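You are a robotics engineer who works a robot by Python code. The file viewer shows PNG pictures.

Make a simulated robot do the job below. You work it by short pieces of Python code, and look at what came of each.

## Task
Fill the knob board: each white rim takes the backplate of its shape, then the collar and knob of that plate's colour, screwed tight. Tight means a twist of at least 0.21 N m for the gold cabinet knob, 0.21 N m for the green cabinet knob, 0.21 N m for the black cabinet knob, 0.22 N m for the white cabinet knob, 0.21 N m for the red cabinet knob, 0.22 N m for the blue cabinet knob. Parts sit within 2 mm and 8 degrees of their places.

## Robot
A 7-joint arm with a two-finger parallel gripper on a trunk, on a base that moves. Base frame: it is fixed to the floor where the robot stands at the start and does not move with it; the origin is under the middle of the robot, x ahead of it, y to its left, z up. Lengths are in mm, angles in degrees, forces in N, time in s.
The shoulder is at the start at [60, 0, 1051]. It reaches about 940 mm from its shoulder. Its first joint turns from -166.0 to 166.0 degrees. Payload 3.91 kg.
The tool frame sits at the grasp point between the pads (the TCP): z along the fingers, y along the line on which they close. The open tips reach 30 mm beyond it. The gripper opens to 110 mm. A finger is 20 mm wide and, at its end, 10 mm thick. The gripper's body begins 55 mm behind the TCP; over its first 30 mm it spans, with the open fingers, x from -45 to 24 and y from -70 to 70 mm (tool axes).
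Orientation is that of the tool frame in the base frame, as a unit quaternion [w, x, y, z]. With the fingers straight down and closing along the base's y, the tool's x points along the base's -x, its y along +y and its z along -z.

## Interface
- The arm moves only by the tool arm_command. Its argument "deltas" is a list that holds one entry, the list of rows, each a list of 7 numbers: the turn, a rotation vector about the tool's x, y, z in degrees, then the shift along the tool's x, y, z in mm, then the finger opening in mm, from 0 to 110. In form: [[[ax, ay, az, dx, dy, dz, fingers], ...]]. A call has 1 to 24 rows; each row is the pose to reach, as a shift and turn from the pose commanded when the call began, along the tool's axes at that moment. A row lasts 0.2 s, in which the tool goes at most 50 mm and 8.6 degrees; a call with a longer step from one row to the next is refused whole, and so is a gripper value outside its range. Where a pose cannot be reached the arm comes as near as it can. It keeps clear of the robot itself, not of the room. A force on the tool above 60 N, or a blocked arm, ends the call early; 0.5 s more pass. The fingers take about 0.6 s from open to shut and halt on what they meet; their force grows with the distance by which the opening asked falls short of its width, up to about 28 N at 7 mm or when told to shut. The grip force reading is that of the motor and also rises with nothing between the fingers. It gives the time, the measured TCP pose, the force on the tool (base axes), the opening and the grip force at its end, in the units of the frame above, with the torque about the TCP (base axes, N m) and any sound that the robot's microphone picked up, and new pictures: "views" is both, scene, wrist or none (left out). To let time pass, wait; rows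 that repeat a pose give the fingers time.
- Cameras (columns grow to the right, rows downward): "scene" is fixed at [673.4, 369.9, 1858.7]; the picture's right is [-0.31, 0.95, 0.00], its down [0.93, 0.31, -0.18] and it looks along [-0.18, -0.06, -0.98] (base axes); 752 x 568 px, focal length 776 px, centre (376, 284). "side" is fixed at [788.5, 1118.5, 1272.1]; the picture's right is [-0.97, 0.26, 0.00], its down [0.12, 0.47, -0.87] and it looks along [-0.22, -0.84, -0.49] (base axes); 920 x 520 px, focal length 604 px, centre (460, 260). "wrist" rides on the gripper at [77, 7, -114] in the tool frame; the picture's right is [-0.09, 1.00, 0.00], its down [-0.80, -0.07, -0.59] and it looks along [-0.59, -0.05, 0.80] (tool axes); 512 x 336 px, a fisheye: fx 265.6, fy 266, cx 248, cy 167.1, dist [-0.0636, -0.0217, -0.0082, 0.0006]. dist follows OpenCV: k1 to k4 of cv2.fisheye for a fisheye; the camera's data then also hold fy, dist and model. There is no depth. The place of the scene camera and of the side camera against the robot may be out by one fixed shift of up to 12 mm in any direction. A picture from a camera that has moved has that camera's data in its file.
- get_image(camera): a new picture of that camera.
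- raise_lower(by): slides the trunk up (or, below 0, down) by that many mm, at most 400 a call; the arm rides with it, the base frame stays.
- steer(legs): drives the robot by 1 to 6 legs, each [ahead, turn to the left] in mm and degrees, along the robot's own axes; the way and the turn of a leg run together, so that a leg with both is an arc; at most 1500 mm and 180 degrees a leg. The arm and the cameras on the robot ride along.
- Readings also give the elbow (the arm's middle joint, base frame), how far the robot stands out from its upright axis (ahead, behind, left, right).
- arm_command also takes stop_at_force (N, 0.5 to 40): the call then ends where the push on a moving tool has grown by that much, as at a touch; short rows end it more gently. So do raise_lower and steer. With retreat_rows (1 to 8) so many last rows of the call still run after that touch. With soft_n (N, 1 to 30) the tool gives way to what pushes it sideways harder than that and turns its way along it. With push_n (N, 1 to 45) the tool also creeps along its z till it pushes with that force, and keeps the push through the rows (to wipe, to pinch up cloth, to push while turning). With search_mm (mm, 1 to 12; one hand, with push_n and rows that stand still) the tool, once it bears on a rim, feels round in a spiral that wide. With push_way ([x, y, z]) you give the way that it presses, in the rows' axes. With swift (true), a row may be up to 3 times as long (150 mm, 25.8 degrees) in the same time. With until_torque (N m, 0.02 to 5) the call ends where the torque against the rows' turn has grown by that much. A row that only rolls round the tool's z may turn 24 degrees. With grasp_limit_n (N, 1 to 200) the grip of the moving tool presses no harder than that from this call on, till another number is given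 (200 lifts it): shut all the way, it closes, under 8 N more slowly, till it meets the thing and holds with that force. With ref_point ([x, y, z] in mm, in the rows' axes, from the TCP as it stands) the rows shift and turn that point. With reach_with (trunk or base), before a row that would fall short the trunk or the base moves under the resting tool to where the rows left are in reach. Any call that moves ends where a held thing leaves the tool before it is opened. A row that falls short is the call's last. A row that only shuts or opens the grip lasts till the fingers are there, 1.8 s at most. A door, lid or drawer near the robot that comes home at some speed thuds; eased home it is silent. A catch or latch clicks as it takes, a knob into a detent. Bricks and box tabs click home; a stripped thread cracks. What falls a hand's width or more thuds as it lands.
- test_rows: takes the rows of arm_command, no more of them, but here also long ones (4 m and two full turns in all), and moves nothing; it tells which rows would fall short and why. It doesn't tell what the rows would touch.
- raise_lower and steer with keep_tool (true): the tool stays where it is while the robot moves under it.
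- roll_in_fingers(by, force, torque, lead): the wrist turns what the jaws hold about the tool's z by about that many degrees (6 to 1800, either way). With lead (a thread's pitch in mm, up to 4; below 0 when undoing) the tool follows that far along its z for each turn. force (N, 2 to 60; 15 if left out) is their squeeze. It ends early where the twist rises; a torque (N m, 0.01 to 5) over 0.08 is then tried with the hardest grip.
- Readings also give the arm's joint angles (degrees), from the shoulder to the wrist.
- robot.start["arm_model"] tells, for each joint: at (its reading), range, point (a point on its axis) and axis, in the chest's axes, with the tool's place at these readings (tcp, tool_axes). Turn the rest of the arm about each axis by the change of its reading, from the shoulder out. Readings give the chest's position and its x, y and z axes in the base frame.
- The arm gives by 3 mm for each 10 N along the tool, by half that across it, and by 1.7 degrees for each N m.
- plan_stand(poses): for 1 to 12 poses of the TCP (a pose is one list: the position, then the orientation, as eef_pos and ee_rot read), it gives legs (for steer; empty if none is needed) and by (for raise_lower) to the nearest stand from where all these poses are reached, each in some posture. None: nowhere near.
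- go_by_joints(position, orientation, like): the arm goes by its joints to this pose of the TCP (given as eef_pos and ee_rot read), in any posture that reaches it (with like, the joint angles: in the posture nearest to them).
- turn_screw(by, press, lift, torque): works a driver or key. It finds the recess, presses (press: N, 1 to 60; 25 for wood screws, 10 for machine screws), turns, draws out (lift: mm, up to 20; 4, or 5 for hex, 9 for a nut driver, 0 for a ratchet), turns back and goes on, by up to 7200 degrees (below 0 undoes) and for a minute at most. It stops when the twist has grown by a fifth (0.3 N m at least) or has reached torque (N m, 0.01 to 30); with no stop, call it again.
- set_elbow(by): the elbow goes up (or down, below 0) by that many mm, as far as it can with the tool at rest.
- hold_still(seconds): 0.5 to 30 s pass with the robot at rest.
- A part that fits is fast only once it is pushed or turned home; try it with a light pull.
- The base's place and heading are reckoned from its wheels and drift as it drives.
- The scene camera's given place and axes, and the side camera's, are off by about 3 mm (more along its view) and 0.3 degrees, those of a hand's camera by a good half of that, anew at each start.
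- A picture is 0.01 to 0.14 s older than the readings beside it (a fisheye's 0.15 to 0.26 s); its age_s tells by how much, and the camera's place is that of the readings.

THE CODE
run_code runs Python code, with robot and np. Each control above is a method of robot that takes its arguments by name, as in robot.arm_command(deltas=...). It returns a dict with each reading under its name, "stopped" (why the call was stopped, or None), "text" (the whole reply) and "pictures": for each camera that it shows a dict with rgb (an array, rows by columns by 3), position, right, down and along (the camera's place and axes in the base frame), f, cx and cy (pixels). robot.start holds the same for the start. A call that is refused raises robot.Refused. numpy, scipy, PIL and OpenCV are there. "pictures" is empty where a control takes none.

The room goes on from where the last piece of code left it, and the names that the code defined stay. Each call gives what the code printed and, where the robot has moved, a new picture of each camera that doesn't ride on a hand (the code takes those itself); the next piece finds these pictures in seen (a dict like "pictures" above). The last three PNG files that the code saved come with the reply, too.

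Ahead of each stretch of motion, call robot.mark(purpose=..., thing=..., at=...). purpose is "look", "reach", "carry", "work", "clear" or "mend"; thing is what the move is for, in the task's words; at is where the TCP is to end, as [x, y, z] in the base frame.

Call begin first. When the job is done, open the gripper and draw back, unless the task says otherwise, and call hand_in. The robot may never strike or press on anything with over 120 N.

Request:
begin()

```text
The code runs in /workdir/runs/start0.
time: 0.0
eef_pos: [447.4, -165.3, 1040.4]
ee_rot: [0.001, 0.0, 1.0, 0.0]
contact_force: [-0.4, -1.0, -0.4]
ft_torque: [0.01, 0.0, 0.01]
width: 109.8
grasp_force: 0.1
joint angles: [17.3, 11.7, -6.7, 113.6, 1.7, 54.8, -24.8]
elbow: [167.4, -36.0, 1416.0]
trunk travel left (down, up): [-496.0, 114.0]
robot x, y, heading: [0.5, 1.1, -0.0]
stands out: [503.0, 250.0, 258.0, 258.0]
chest position: [0.1, 0.1, 1049.6]
chest axes: [[1.0, 0.0, 0.0], [0.0, 1.0, 0.0], [0.0, 0.0, 1.0]]
at 0 s; pictures: scene, side
```

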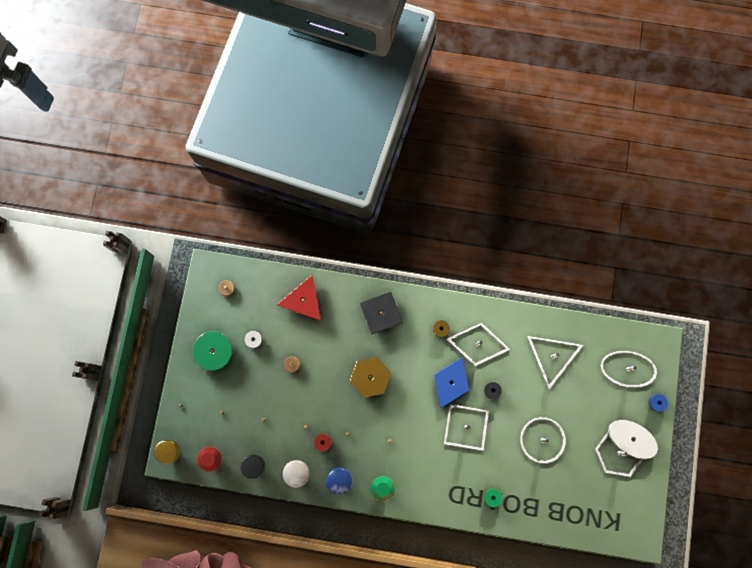

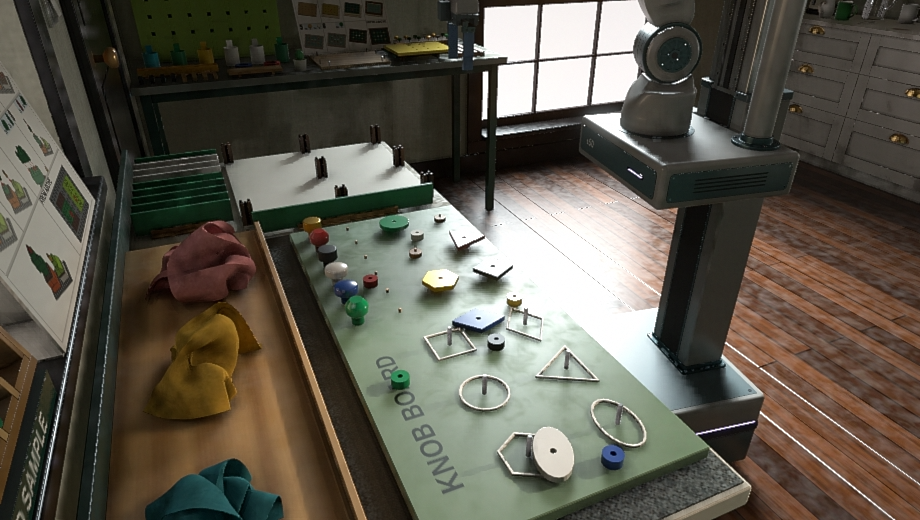

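```python
import cv2, numpy as np, os
from PIL import Image
print(robot.start.keys())
for k,v in robot.start.items():
    if k not in('pictures','text'): print(k,v)
P=robot.start['pictures']
for k,v in P.items(): print(k,{a:b for a,b in v.items() if a!='rgb'})
sc=P['scene']['rgb']; sd=P['side']['rgb']
def crop(im,x0,y0,x1,y1,s,name):
    c=cv2.resize(im[y0:y1,x0:x1],None,fx=s,fy=s,interpolation=cv2.INTER_CUBIC)
    Image.fromarray(c).save(name)
crop(sc,140,250,430,520,4,'a.png')
crop(sc,410,290,700,560,4,'b.png')
crop(sd,280,190,680,510,3,'c.png')
```

```text
dict_keys(['stopped', 'text', 'time', 'eef_pos', 'ee_rot', 'contact_force', 'ft_torque', 'width', 'grasp_force', 'joint angles', 'elbow', 'trunk travel left (down, up)', 'robot x, y, heading', 'stands out', 'chest position', 'chest axes', 'pictures', 'arm_model'])
stopped None
time 0.0
eef_pos [447.4, -165.3, 1040.4]
ee_rot [0.001, 0.0, 1.0, 0.0]
contact_force [-0.4, -1.0, -0.4]
ft_torque [0.01, 0.0, 0.01]
width 109.8
grasp_force 0.1
joint angles [17.3, 11.7, -6.7, 113.6, 1.7, 54.8, -24.8]
elbow [167.4, -36.0, 1416.0]
trunk travel left (down, up) [-496.0, 114.0]
robot x, y, heading [0.5, 1.1, -0.0]
stands out [503.0, 250.0, 258.0, 258.0]
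chest position [0.1, 0.1, 1049.6]
chest axes [[1.0, 0.0, 0.0], [0.0, 1.0, 0.0], [0.0, 0.0, 1.0]]
arm_model {'at': [17.27, 11.66, -6.74, 113.61, 1.66, 54.82, -24.82], 'range': [[-164.0, 164.0], [-84.0, 118.0], [-147.0, 147.0], [2.0, 147.0], [-164.0, 164.0], [-115.0, 115.0], [-172.0, 172.0]], 'point': [[60.0, 0.0, -159.9], [60.0, 0.0, 0.1], [82.0, -6.9, 111.7], [167.1, -38.0, 364.6], [270.4, -84.6, 331.0], [446.9, -166.2, 193.9], [446.9, -166.2, 123.9]], 'axis': [[0.0, 0.0, -1.0], [0.2969, 0.9549, 0.0], [0.1929, -0.06, 0.9794], [0.4045, 0.9142, -0.0237], [0.7419, -0.3432, -0.5761], [0.4198, 0.9076, 0.0], [0.0001, -0.0001, -1.0]], 'slides': [False, False, False, False, False, False, False], 'tcp': [446.9, -166.3, -11.1], 'tool_axes': [[-1.0, 0.0, -0.0001], [0.0, 1.0, -0.0001], [0.0001, -0.0001, -1.0]]}
scene {'position': array([ 673.4,  369.9, 1858.7]), 'right': array([-0.3148,  0.9492,  0.    ]), 'down': array([ 0.9328,  0.3093, -0.1847]), 'along': array([-0.1753, -0.0581, -0.9828]), 'f': 775.7, 'cx': 376.0, 'cy': 284.0, 'age_s': 0.098}
wrist {'position': array([ 370.2, -159.3, 1154.6]), 'right': array([ 8.850e-02,  9.961e-01, -5.000e-04]), 'down': array([ 0.8013, -0.0708,  0.5941]), 'along': array([ 0.5917, -0.053 , -0.8044]), 'f': 265.6, 'cx': 248.0, 'cy': 167.1, 'fy': 266.0, 'dist': array([-0.0636, -0.0217, -0.0082,  0.0006]), 'model': 'fisheye', 'age_s': 0.211}
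side {'position': array([ 788.5, 1118.5, 1272.1]), 'right': array([-0.9669,  0.2552,  0.    ]), 'down': array([ 0.1241,  0.4702, -0.8738]), 'along': array([-0.223 , -0.8449, -0.4863]), 'f': 603.6, 'cx': 460.0, 'cy': 260.0, 'age_s': 0.085}
at 0 s; pictures: a.png, b.png, c.png
```

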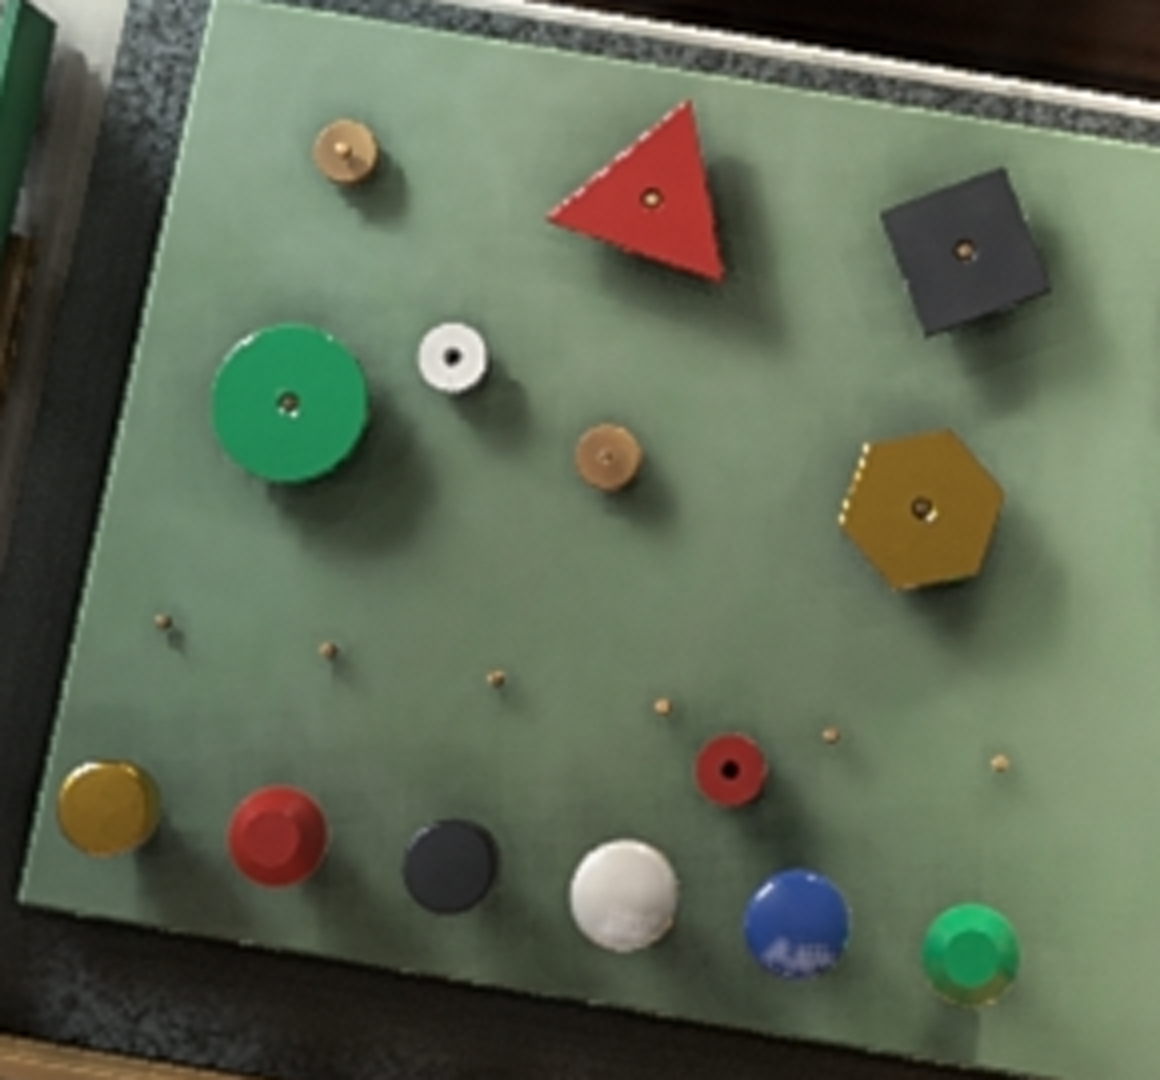

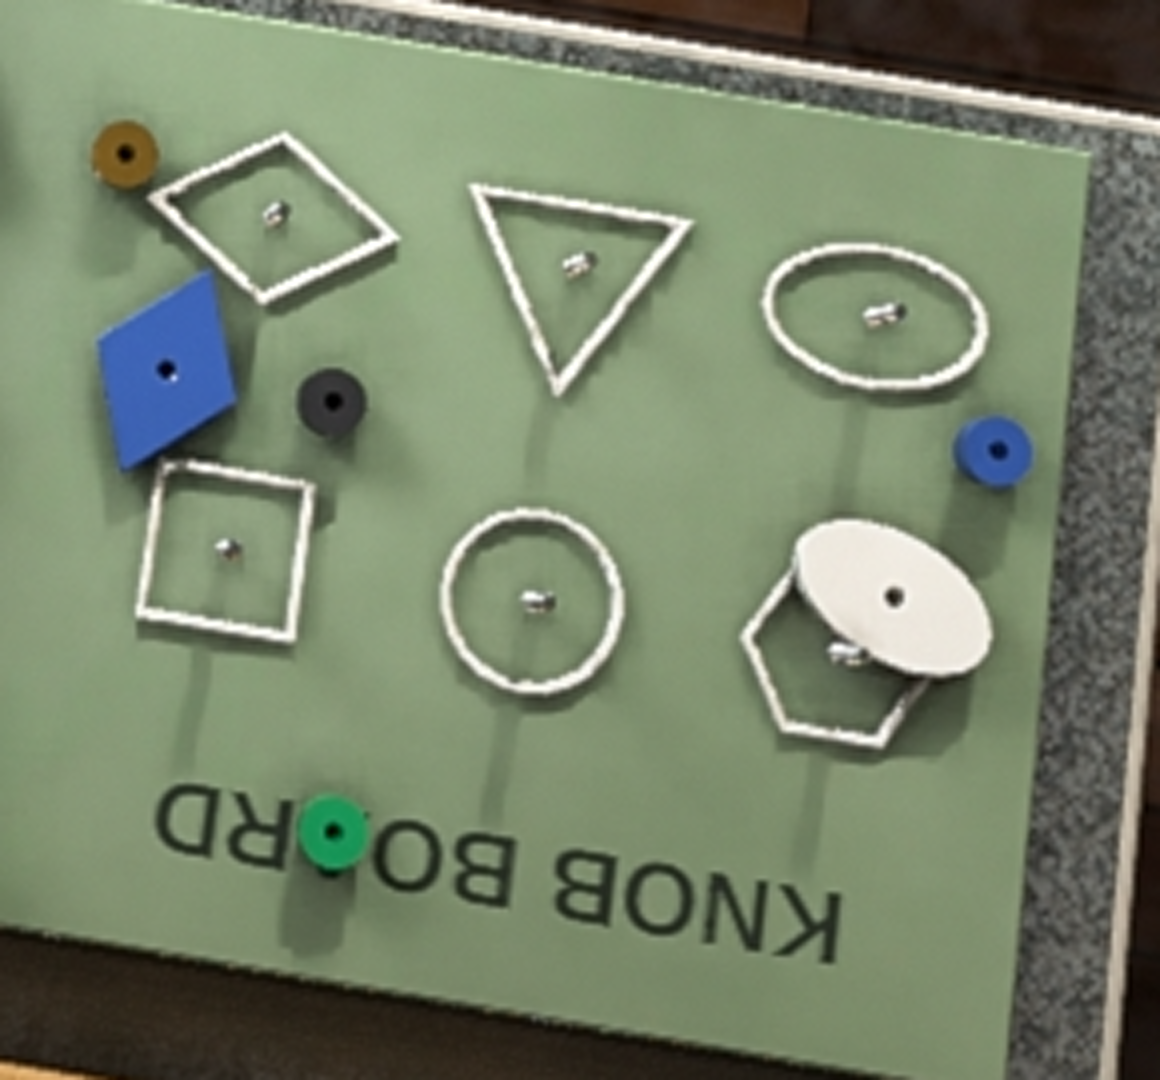

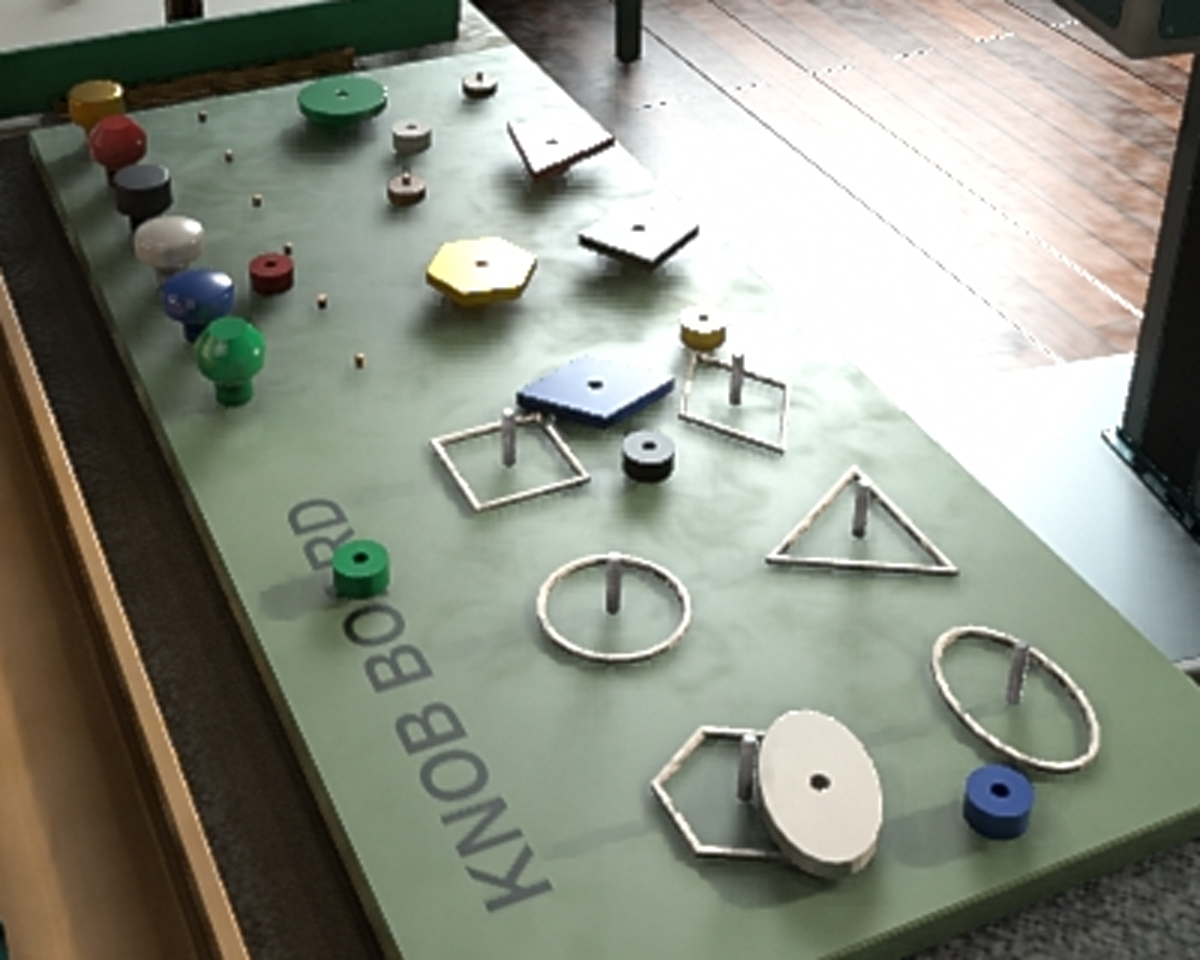

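```python
crop(sd,290,200,420,340,8,'a.png')
crop(sd,400,220,560,370,7,'b.png')
crop(sd,480,380,660,500,7,'c.png')
def ray(c,u,v):
    if c.get('model')=='fisheye':
        K=np.array([[c['f'],0,c['cx']],[0,c['fy'],c['cy']],[0,0,1]])
        p=cv2.fisheye.undistortPoints(np.array([[[u,v]]],float),K,np.array(c['dist'],float))[0,0]
        x,y=p
    else:
        x=(u-c['cx'])/c['f']; y=(v-c['cy'])/c['f']
    d=x*np.array(c['right'])+y*np.array(c['down'])+np.array(c['along'])
    return np.array(c['position'],float), d/np.linalg.norm(d)
def atz(c,u,v,z):
    o,d=ray(c,u,v); return o+d*(z-o[2])/d[2]
def tri(rays):
    A=np.zeros((3,3));b=np.zeros(3)
    for o,d in rays:
        M=np.eye(3)-np.outer(d,d);A+=M;b+=M@o
    p=np.linalg.solve(A,b)
    return p,[np.linalg.norm(np.cross(p-o,d)) for o,d in rays]
def proj(c,p):
    p=np.atleast_2d(np.array(p,float))-np.array(c['position'])
    R=np.array([c['right'],c['down'],c['along']])
    q=p@R.T
    if c.get('model')=='fisheye':
        r=np.hypot(q[:,0],q[:,1]); th=np.arctan2(r,q[:,2]); k=c['dist']
        td=th*(1+k[0]*th**2+k[1]*th**4+k[2]*th**6+k[3]*th**8)
        s=td/np.maximum(r,1e-9)
        return np.c_[c['f']*q[:,0]*s+c['cx'],c['fy']*q[:,1]*s+c['cy']]
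    return np.c_[c['f']*q[:,0]/q[:,2]+c['cx'],c['f']*q[:,1]/q[:,2]+c['cy']]
S=P['scene'];D=P['side']
def A_(x,y): return (140+(x+.5)/4-.5,250+(y+.5)/4-.5)
def B_(x,y): return (410+(x+.5)/4-.5,290+(y+.5)/4-.5)
def C_(x,y): return (280+(x+.5)/3-.5,190+(y+.5)/3-.5)
pts={'green pl':(A_(289,402),C_(342,93)),'red pl':(A_(651,198),C_(552,142)),'black pl':(A_(964,250),C_(639,228)),'gold pl':(A_(922,509),C_(481,263)),
'blue pl':(B_(166,370),C_(595,384)),'white pl':(B_(894,597),C_(819,782)),
'white c':(A_(452,356),C_(411,128)),'red c':(A_(730,769),C_(271,261)),'gold c':(B_(125,153),C_(703,318)),'black c':(B_(333,401),C_(648,446)),'blue c':(B_(998,451),C_(999,790)),'green c':(B_(333,831),C_(360,558)),
'tri A':(B_(472,186),C_(856,467)),'tri B':(B_(692,222),C_(957,572)),'tri C':(B_(558,394),C_(767,561)),
'sq1':(B_(138,615),C_(431,442)),'sq2':(B_(293,640),C_(478,510)),
'pin6':(A_(999,763),C_(359,357)),'pin1':(A_(163,621),C_(202,115)),
'corner':(B_(1090,153),(706.5,447)),'cornerL':(A_(20,902),C_(32,133)),
'stud circ':(B_(545,601),C_(614,556)),'stud sq':(B_(232,549),C_(508,413)),'stud tri':(B_(586,261),C_(864,485)),'stud oval':(B_(896,312),C_(1021,648)),'stud dia':(B_(281,209),C_(738,356)),
'green k':(A_(973,957),C_(229,324)),'puck':(A_(607,457),C_(406,183))}
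for k,(a,b) in pts.items():
    p,e=tri([ray(S,*a),ray(D,*b)]);print(k,p.round(1),np.round(e,1))
```

```text
green pl [646.6 122.4 798.5] [4.2 4.2]
red pl [540.1 216.2 797.5] [3.6 3.6]
black pl [522.4 325.  797.4] [2.8 2.8]
gold pl [611.7 339.5 797.6] [3. 3.]
blue pl [582.5 446.9 789. ] [2.5 2.5]
white pl [576.9 702.9 790.3] [1.4 1.4]
white c [613.6 168.8 792.9] [3.9 3.9]
red c [714.7 305.8 794.9] [3.4 3.4]
gold c [516.3 410.8 792.7] [2.8 2.8]
black c [574.8 503.8 792.4] [2.4 2.4]
blue c [518.7 723.5 791.8] [1.4 1.4]
green c [710.7 545.1 791.4] [2.4 2.4]
tri A [486.8 529.6 782.7] [1.8 1.8]
tri B [475.  605.6 782.7] [1.9 1.9]
tri C [546.9 578.  781.5] [2.2 2.2]
sq1 [664.2 463.1 782.4] [2.7 2.7]
sq2 [655.  515.6 782. ] [2.2 2.2]
pin6 [684.2 391.2 785.4] [3.1 3.1]
pin1 [730.4 105.  785.6] [4.5 4.5]
corner [407.9 731.4 779.2] [2.9 2.9]
cornerL [832.7  91.6 779.8] [3.5 3.5]
stud circ [616.7 587.9 807.1] [2. 2.]
stud sq [633.7 484.2 807.4] [2.4 2.4]
stud tri [503.1 570.  806.2] [1.6 1.6]
stud oval [486.4 674.4 805.6] [1.3 1.3]
stud dia [519.7 466.4 806.7] [2.4 2.4]
green k [745.  401.8 820.8] [2.9 2.9]
puck [629.1 230.9 790.2] [3.6 3.6]
at 0 s; pictures: a.png, b.png, c.png
```

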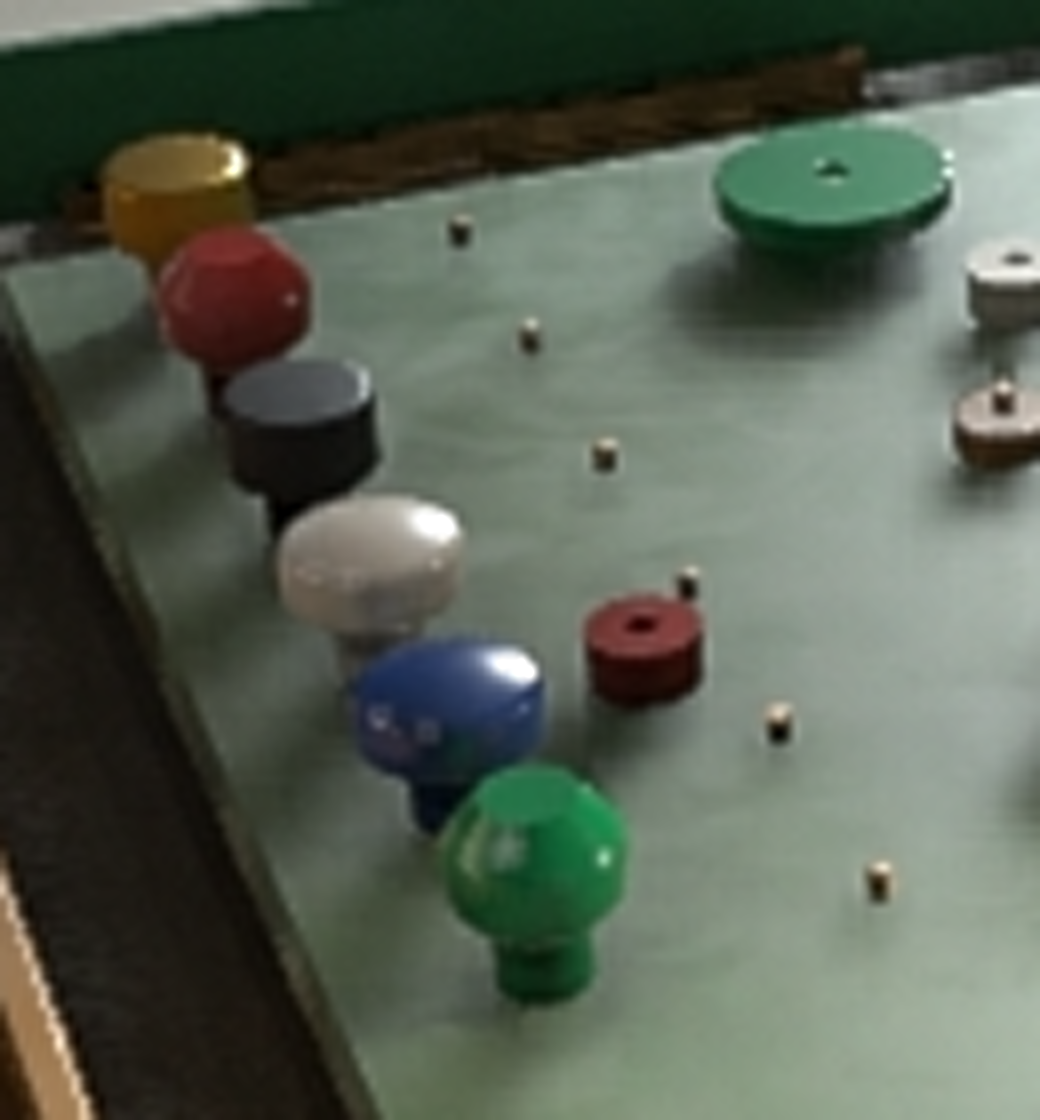

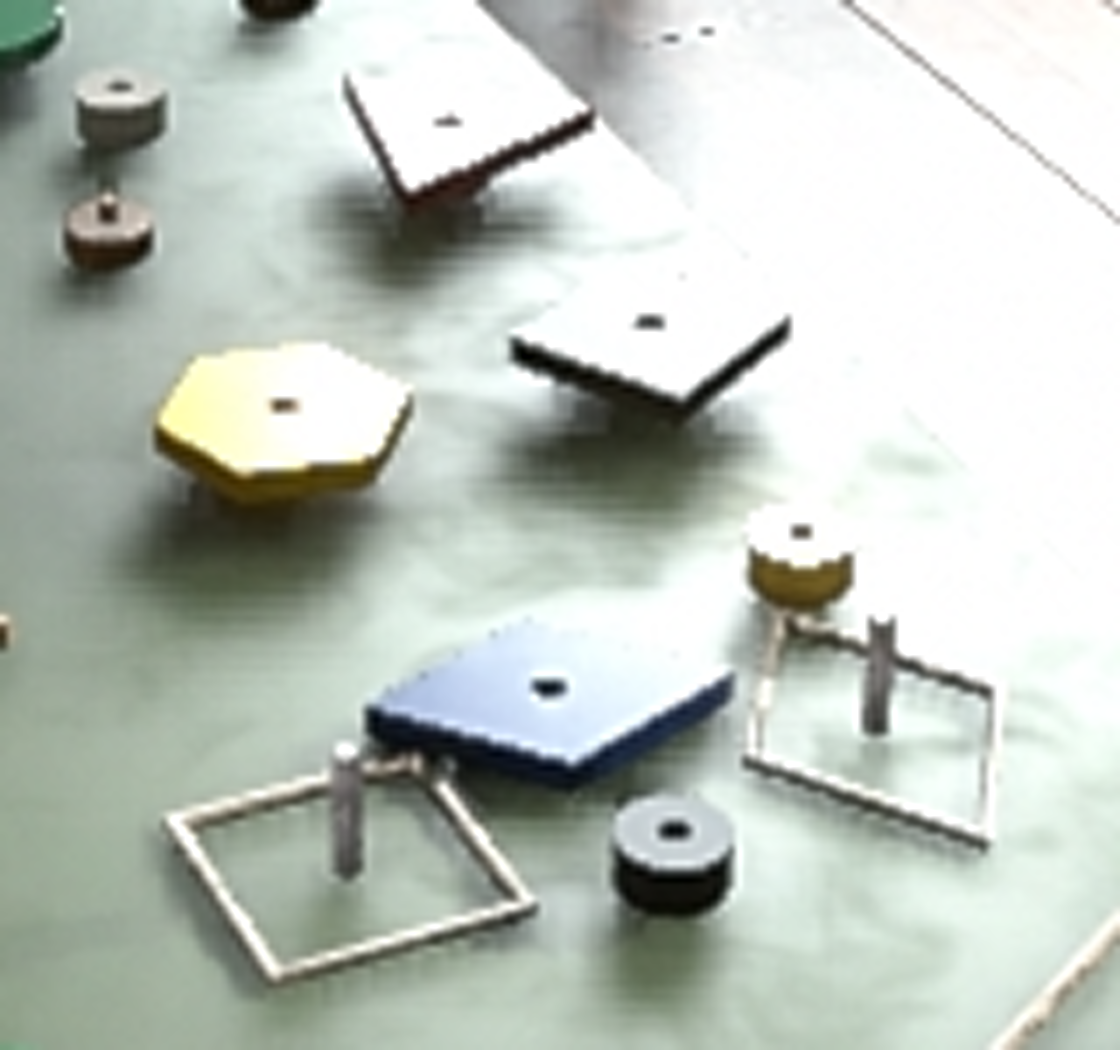

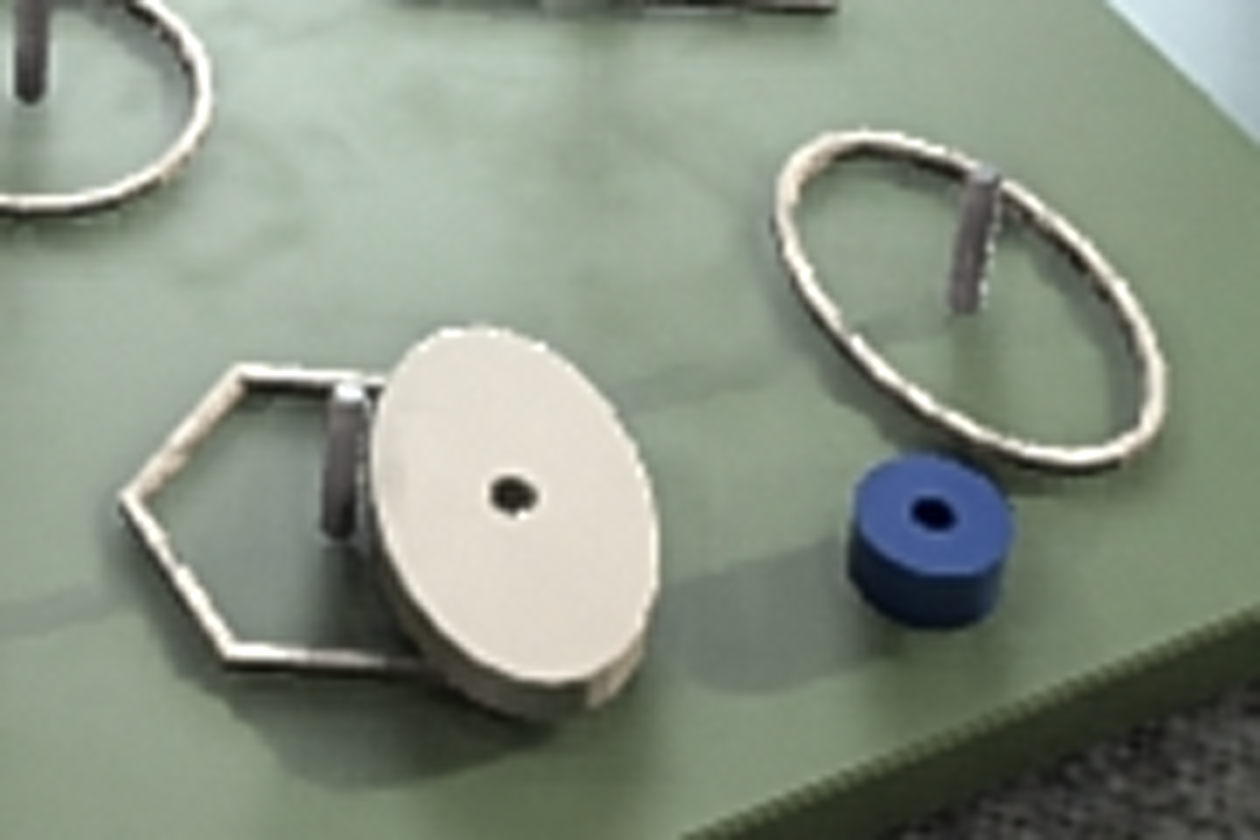

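```python
W=P['wrist']
Image.fromarray(cv2.resize(W['rgb'],None,fx=2,fy=2,interpolation=cv2.INTER_CUBIC)).save('a.png')
crop(sd,420,0,520,90,9,'b.png')
crop(sd,540,80,860,520,2,'c.png')
for uv in [(0,207),(170,233),(400,268),(710,319),(690,560)]:
    print(uv,atz(S,*uv,760).round(0))
for uv in [(186,148),(368,205),(436,12),(240,12)]:
    print('base',uv,atz(S,*uv,300).round(0))
kn={'gold':A_(108,807),'red':A_(277,836),'black':A_(450,866),'white':A_(623,895),'blue':A_(797,922),'green':A_(971,954)}
for k,v in kn.items(): print(k,atz(S,*v,812).round(1))
poses=[[790,105,840,0,0,1,0],[745,400,840,0,0,1,0],[519,723,820,0,0,1,0],[600,690,900,0,0,1,0],[486,674,900,0,0,1,0],[540,216,820,0,0,1,0],[516,411,820,0,0,1,0],[646,122,820,0,0,1,0],[710,545,820,0,0,1,0]]
r=robot.plan_stand(poses=poses);print(r['text'])
```

```text
(0, 207) [ 542. -255.  760.]
(170, 233) [500.  -4. 760.]
(400, 268) [444. 330. 760.]
(710, 319) [375. 774. 760.]
(690, 560) [704. 827. 760.]
base (186, 148) [ 244. -196.  300.]
base (368, 205) [242. 209. 300.]
base (436, 12) [-221.  212.  300.]
base (240, 12) [ -86. -195.  300.]
gold [787.  116.5 812. ]
red [778.1 172.7 812. ]
black [769.3 230.1 812. ]
white [760.1 287.2 812. ]
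blue [750.3 344.2 812. ]
green [742.  401.5 812. ]
legs: [[0.0, 56.3], [270.4, 0.0], [0.0, -56.3]]
by: 0.0
at 0 s; pictures: scene, side, a.png, b.png, c.png
```

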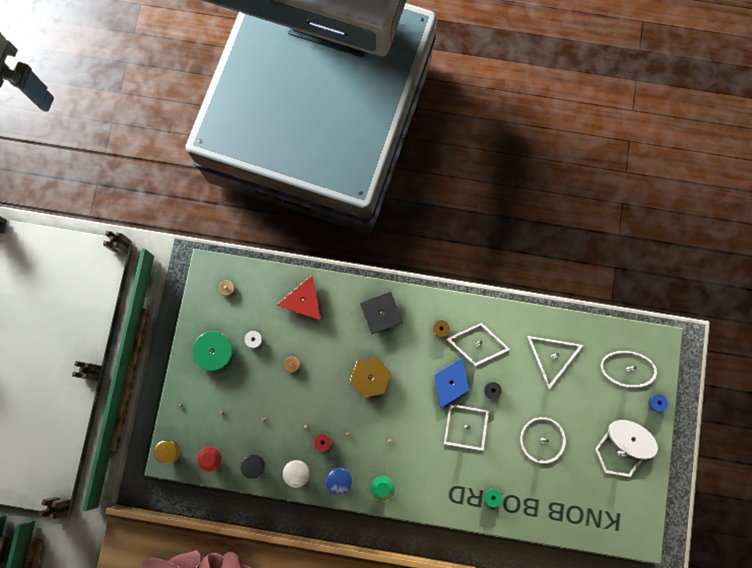

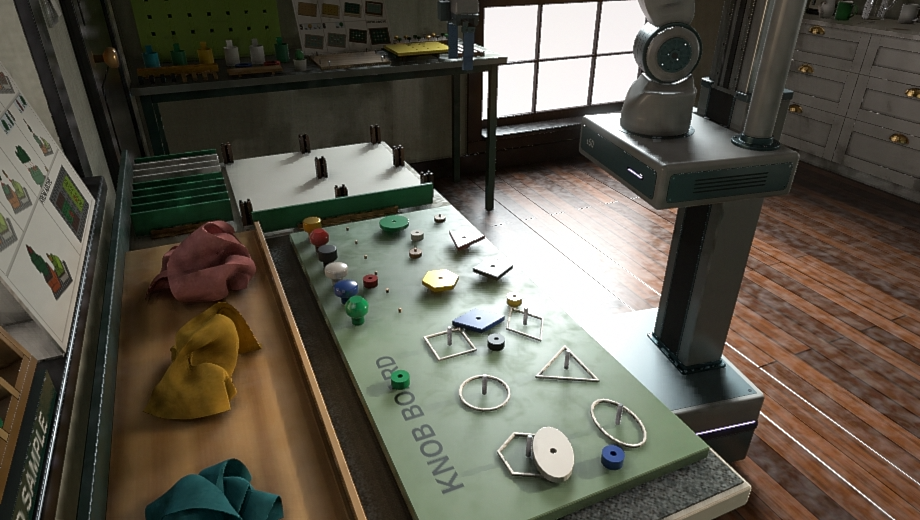

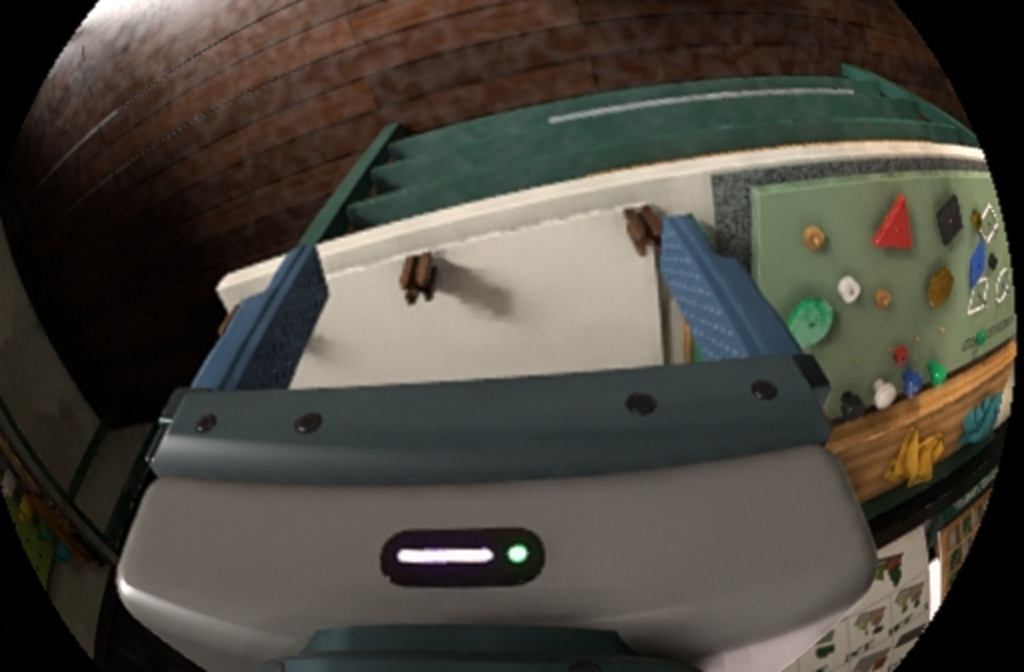

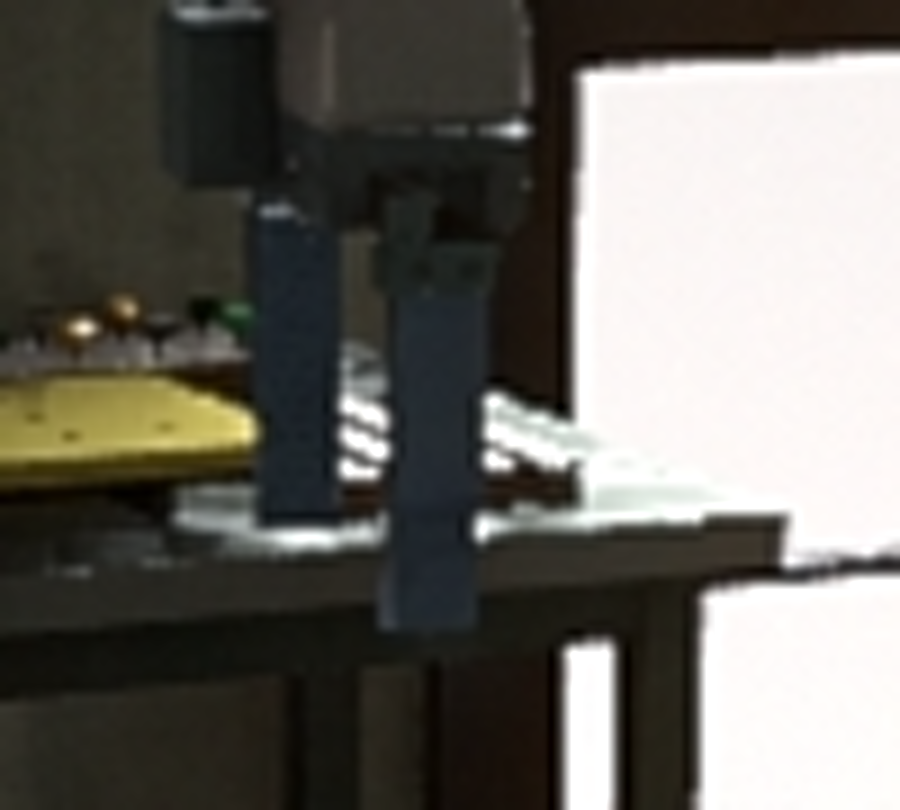

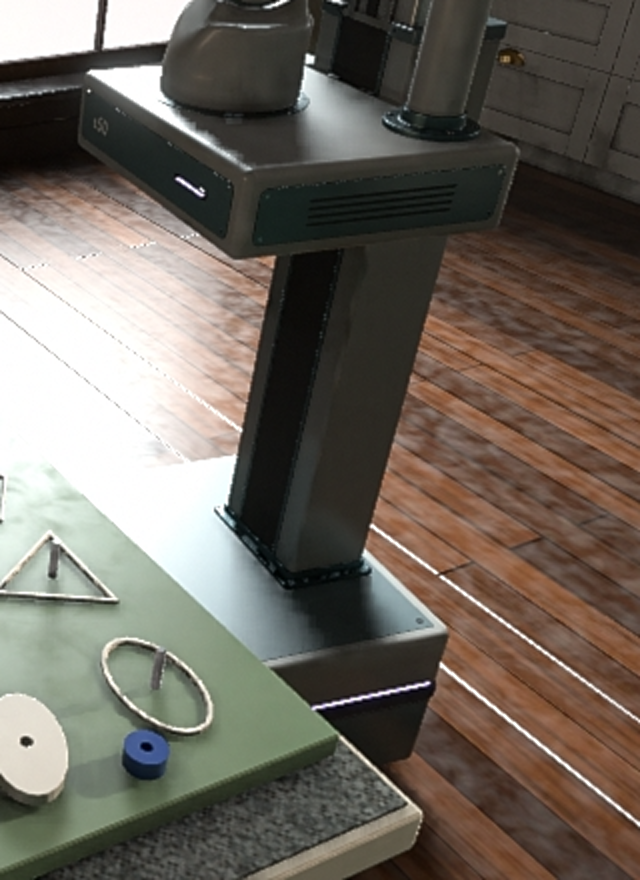

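```python
def uv_(p): return np.array([0.987*p[0]+0.159*p[1]-493,-0.159*p[0]+0.987*p[1]])
for q in [(400,125),(410,138),(600,92),(850,68),(845,78),(620,105),(700,96),(980,140)]:
    print(q,[ (z,uv_(atz(W,q[0]/2,q[1]/2,z)).round(0).tolist()) for z in (0,100,300)])
for q in [(230,275),(500,198),(720,160)]:
    print('edge',q,uv_(atz(W,q[0]/2,q[1]/2,760)).round(0))
# fingers as seen by the hand camera
from scipy.spatial.transform import Rotation as Rot
def Rq(q): return Rot.from_quat([q[1],q[2],q[3],q[0]]).as_matrix()
R0=Rq(robot.start['ee_rot']);p0=np.array(robot.start['eef_pos'])
im=cv2.resize(W['rgb'],None,fx=3,fy=3,interpolation=cv2.INTER_CUBIC)
for sy in(-55,55,-65,65):
  for sx in(-10,10):
    for z in(30,0):
        q=proj(W,p0+R0@np.array([sx,sy,z]))[0]
        cv2.circle(im,(int((q[0]+.5)*3),int((q[1]+.5)*3)),3,(255,0,0),-1)
Image.fromarray(im[200:700,250:1300]).save('a.png')
im=cv2.resize(sd[0:90,420:520],None,fx=9,fy=9,interpolation=cv2.INTER_CUBIC)
for sy in(-55,55,-65,65):
  for sx in(-10,10):
        q=proj(D,p0+R0@np.array([sx,sy,30]))[0]
        cv2.circle(im,(int((q[0]-420+.5)*9),int((q[1]+.5)*9)),3,(255,0,0),-1)
Image.fromarray(im).save('b.png')
im=cv2.resize(sc[20:130,0:90],None,fx=9,fy=9,interpolation=cv2.INTER_CUBIC)
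for sy in(-55,55,-65,65):
  for sx in(-10,10):
        q=proj(S,p0+R0@np.array([sx,sy,30]))[0]
        cv2.circle(im,(int((q[0]+.5)*9),int((q[1]-20+.5)*9)),3,(255,0,0),-1)
Image.fromarray(im).save('c.png')
print(R0.T@(W['position']-p0), R0.T@W['right'],R0.T@W['down'],R0.T@W['along'])
```

```text
(400, 125) [(0, [60.0, -491.0]), (100, [42.0, -468.0]), (300, [5.0, -420.0])]
(410, 138) [(0, [97.0, -479.0]), (100, [75.0, -456.0]), (300, [32.0, -411.0])]
(600, 92) [(0, [91.0, -44.0]), (100, [70.0, -59.0]), (300, [28.0, -89.0])]
(850, 68) [(0, [66.0, 678.0]), (100, [47.0, 601.0]), (300, [9.0, 446.0])]
(845, 78) [(0, [97.0, 653.0]), (100, [75.0, 577.0]), (300, [32.0, 427.0])]
(620, 105) [(0, [129.0, -5.0]), (100, [105.0, -23.0]), (300, [56.0, -60.0])]
(700, 96) [(0, [133.0, 192.0]), (100, [108.0, 156.0]), (300, [58.0, 86.0])]
(980, 140) [(0, [249.0, 1526.0]), (100, [214.0, 1375.0]), (300, [144.0, 1073.0])]
edge (230, 275) [  -0. -516.]
edge (500, 198) [   0. -252.]
edge (720, 160) [  2. -66.]
[  76.97144583    6.         -114.35417145] [-8.84988230e-02  9.96100000e-01  6.76998823e-04] [-0.8024866  -0.0708     -0.59249621] [-0.59009002 -0.053       0.80558179]
at 0 s; pictures: a.png, b.png, c.png
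```

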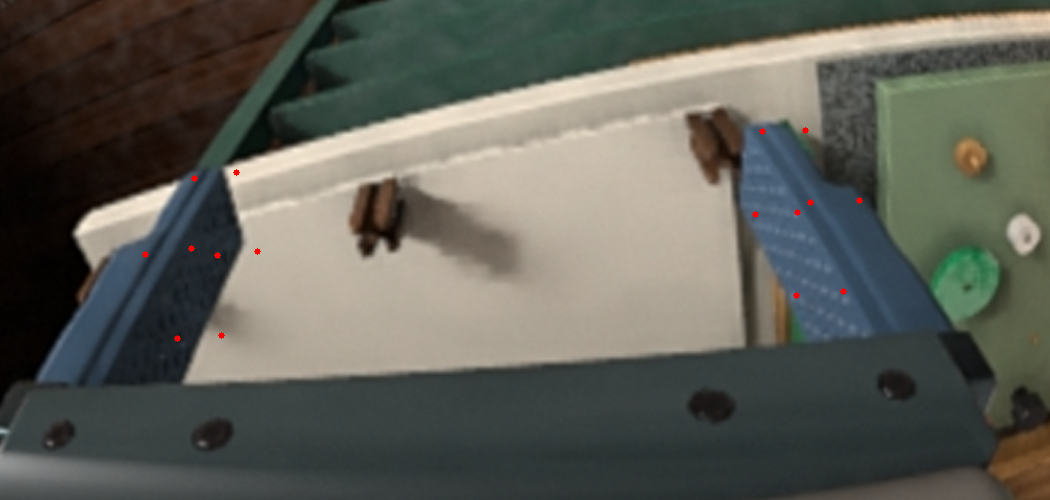

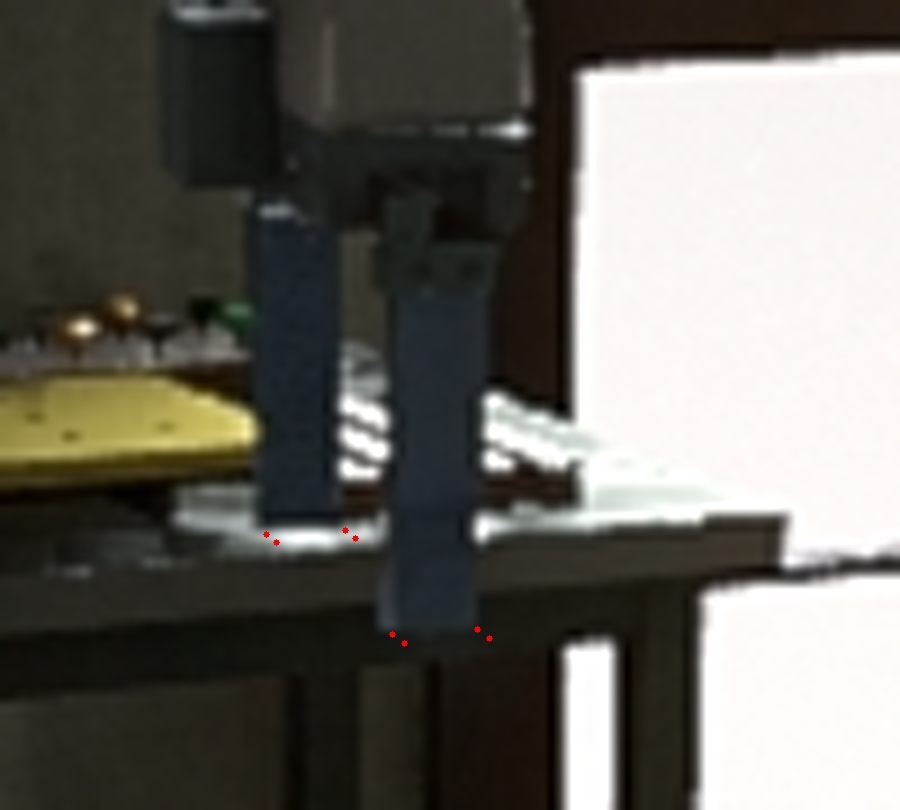

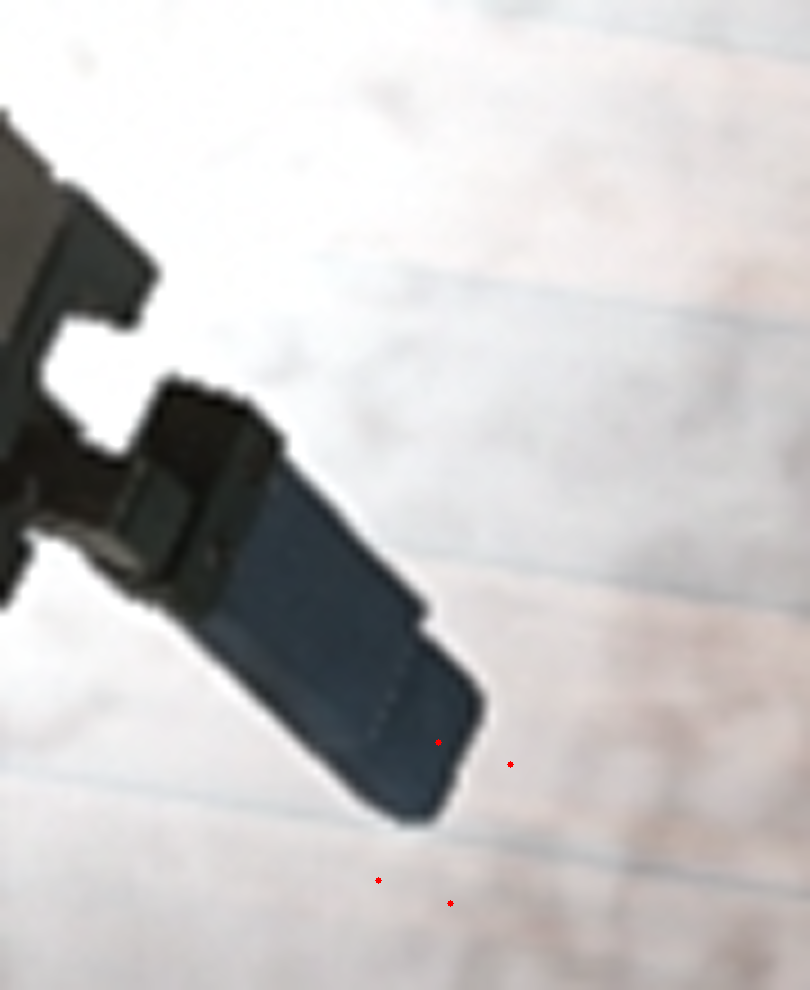

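```python
from scipy.optimize import fsolve
Rr=100.
def end(x):
    th,L=x; t=np.radians(th); a=t-np.radians(9.1)
    ch=2*Rr*np.sin(a/2); d=t-a/2
    return np.array([L*np.cos(t)+ch*np.cos(d)-108,L*np.sin(t)+ch*np.sin(d)-270])
th,L=fsolve(end,[80,180]); legs=[[0,round(th,1)],[round(L,1),0],[round(Rr*np.radians(th-9.1),1),round(9.1-th,1)]]
print(legs)
robot.mark(purpose='reach',thing='green backplate',at=[575,178,1040])
r=robot.steer(legs=legs);print(r['text'])
LOG=[]
def snap(name=None,s=2):
    g=robot.get_image(camera='wrist')
    return g
g=snap();print(g.keys());print(g['text'])
W1=g['pictures']['wrist']
Image.fromarray(cv2.resize(W1['rgb'],None,fx=3,fy=3,interpolation=cv2.INTER_CUBIC)).save('a.png')
```

```text
[[0, np.float64(82.4)], [np.float64(186.2), 0], [np.float64(127.9), np.float64(-73.3)]]
time: 8.1
eef_pos: [572.0, 170.0, 1039.5]
ee_rot: [-0.001, -0.07, 0.998, 0.0]
contact_force: [0.8, 0.8, 0.6]
ft_torque: [-0.01, -0.01, 0.01]
width: 109.8
grasp_force: 0.0
joint angles: [17.3, 11.6, -6.7, 113.7, 1.7, 54.8, -24.8]
elbow: [277.5, 256.7, 1416.7]
trunk travel left (down, up): [-496.0, 114.0]
robot x, y, heading: [108.9, 271.5, 8.0]
stands out: [503.0, 259.0, 258.0, 258.0]
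chest position: [107.4, 271.7, 1050.6]
chest axes: [[0.9903, 0.1392, 0.0001], [-0.1392, 0.9903, 0.0], [-0.0001, 0.0, 1.0]]
dict_keys(['stopped', 'text', 'taken', 'pictures'])
taken
at 8 s; pictures: scene, side, a.png
```

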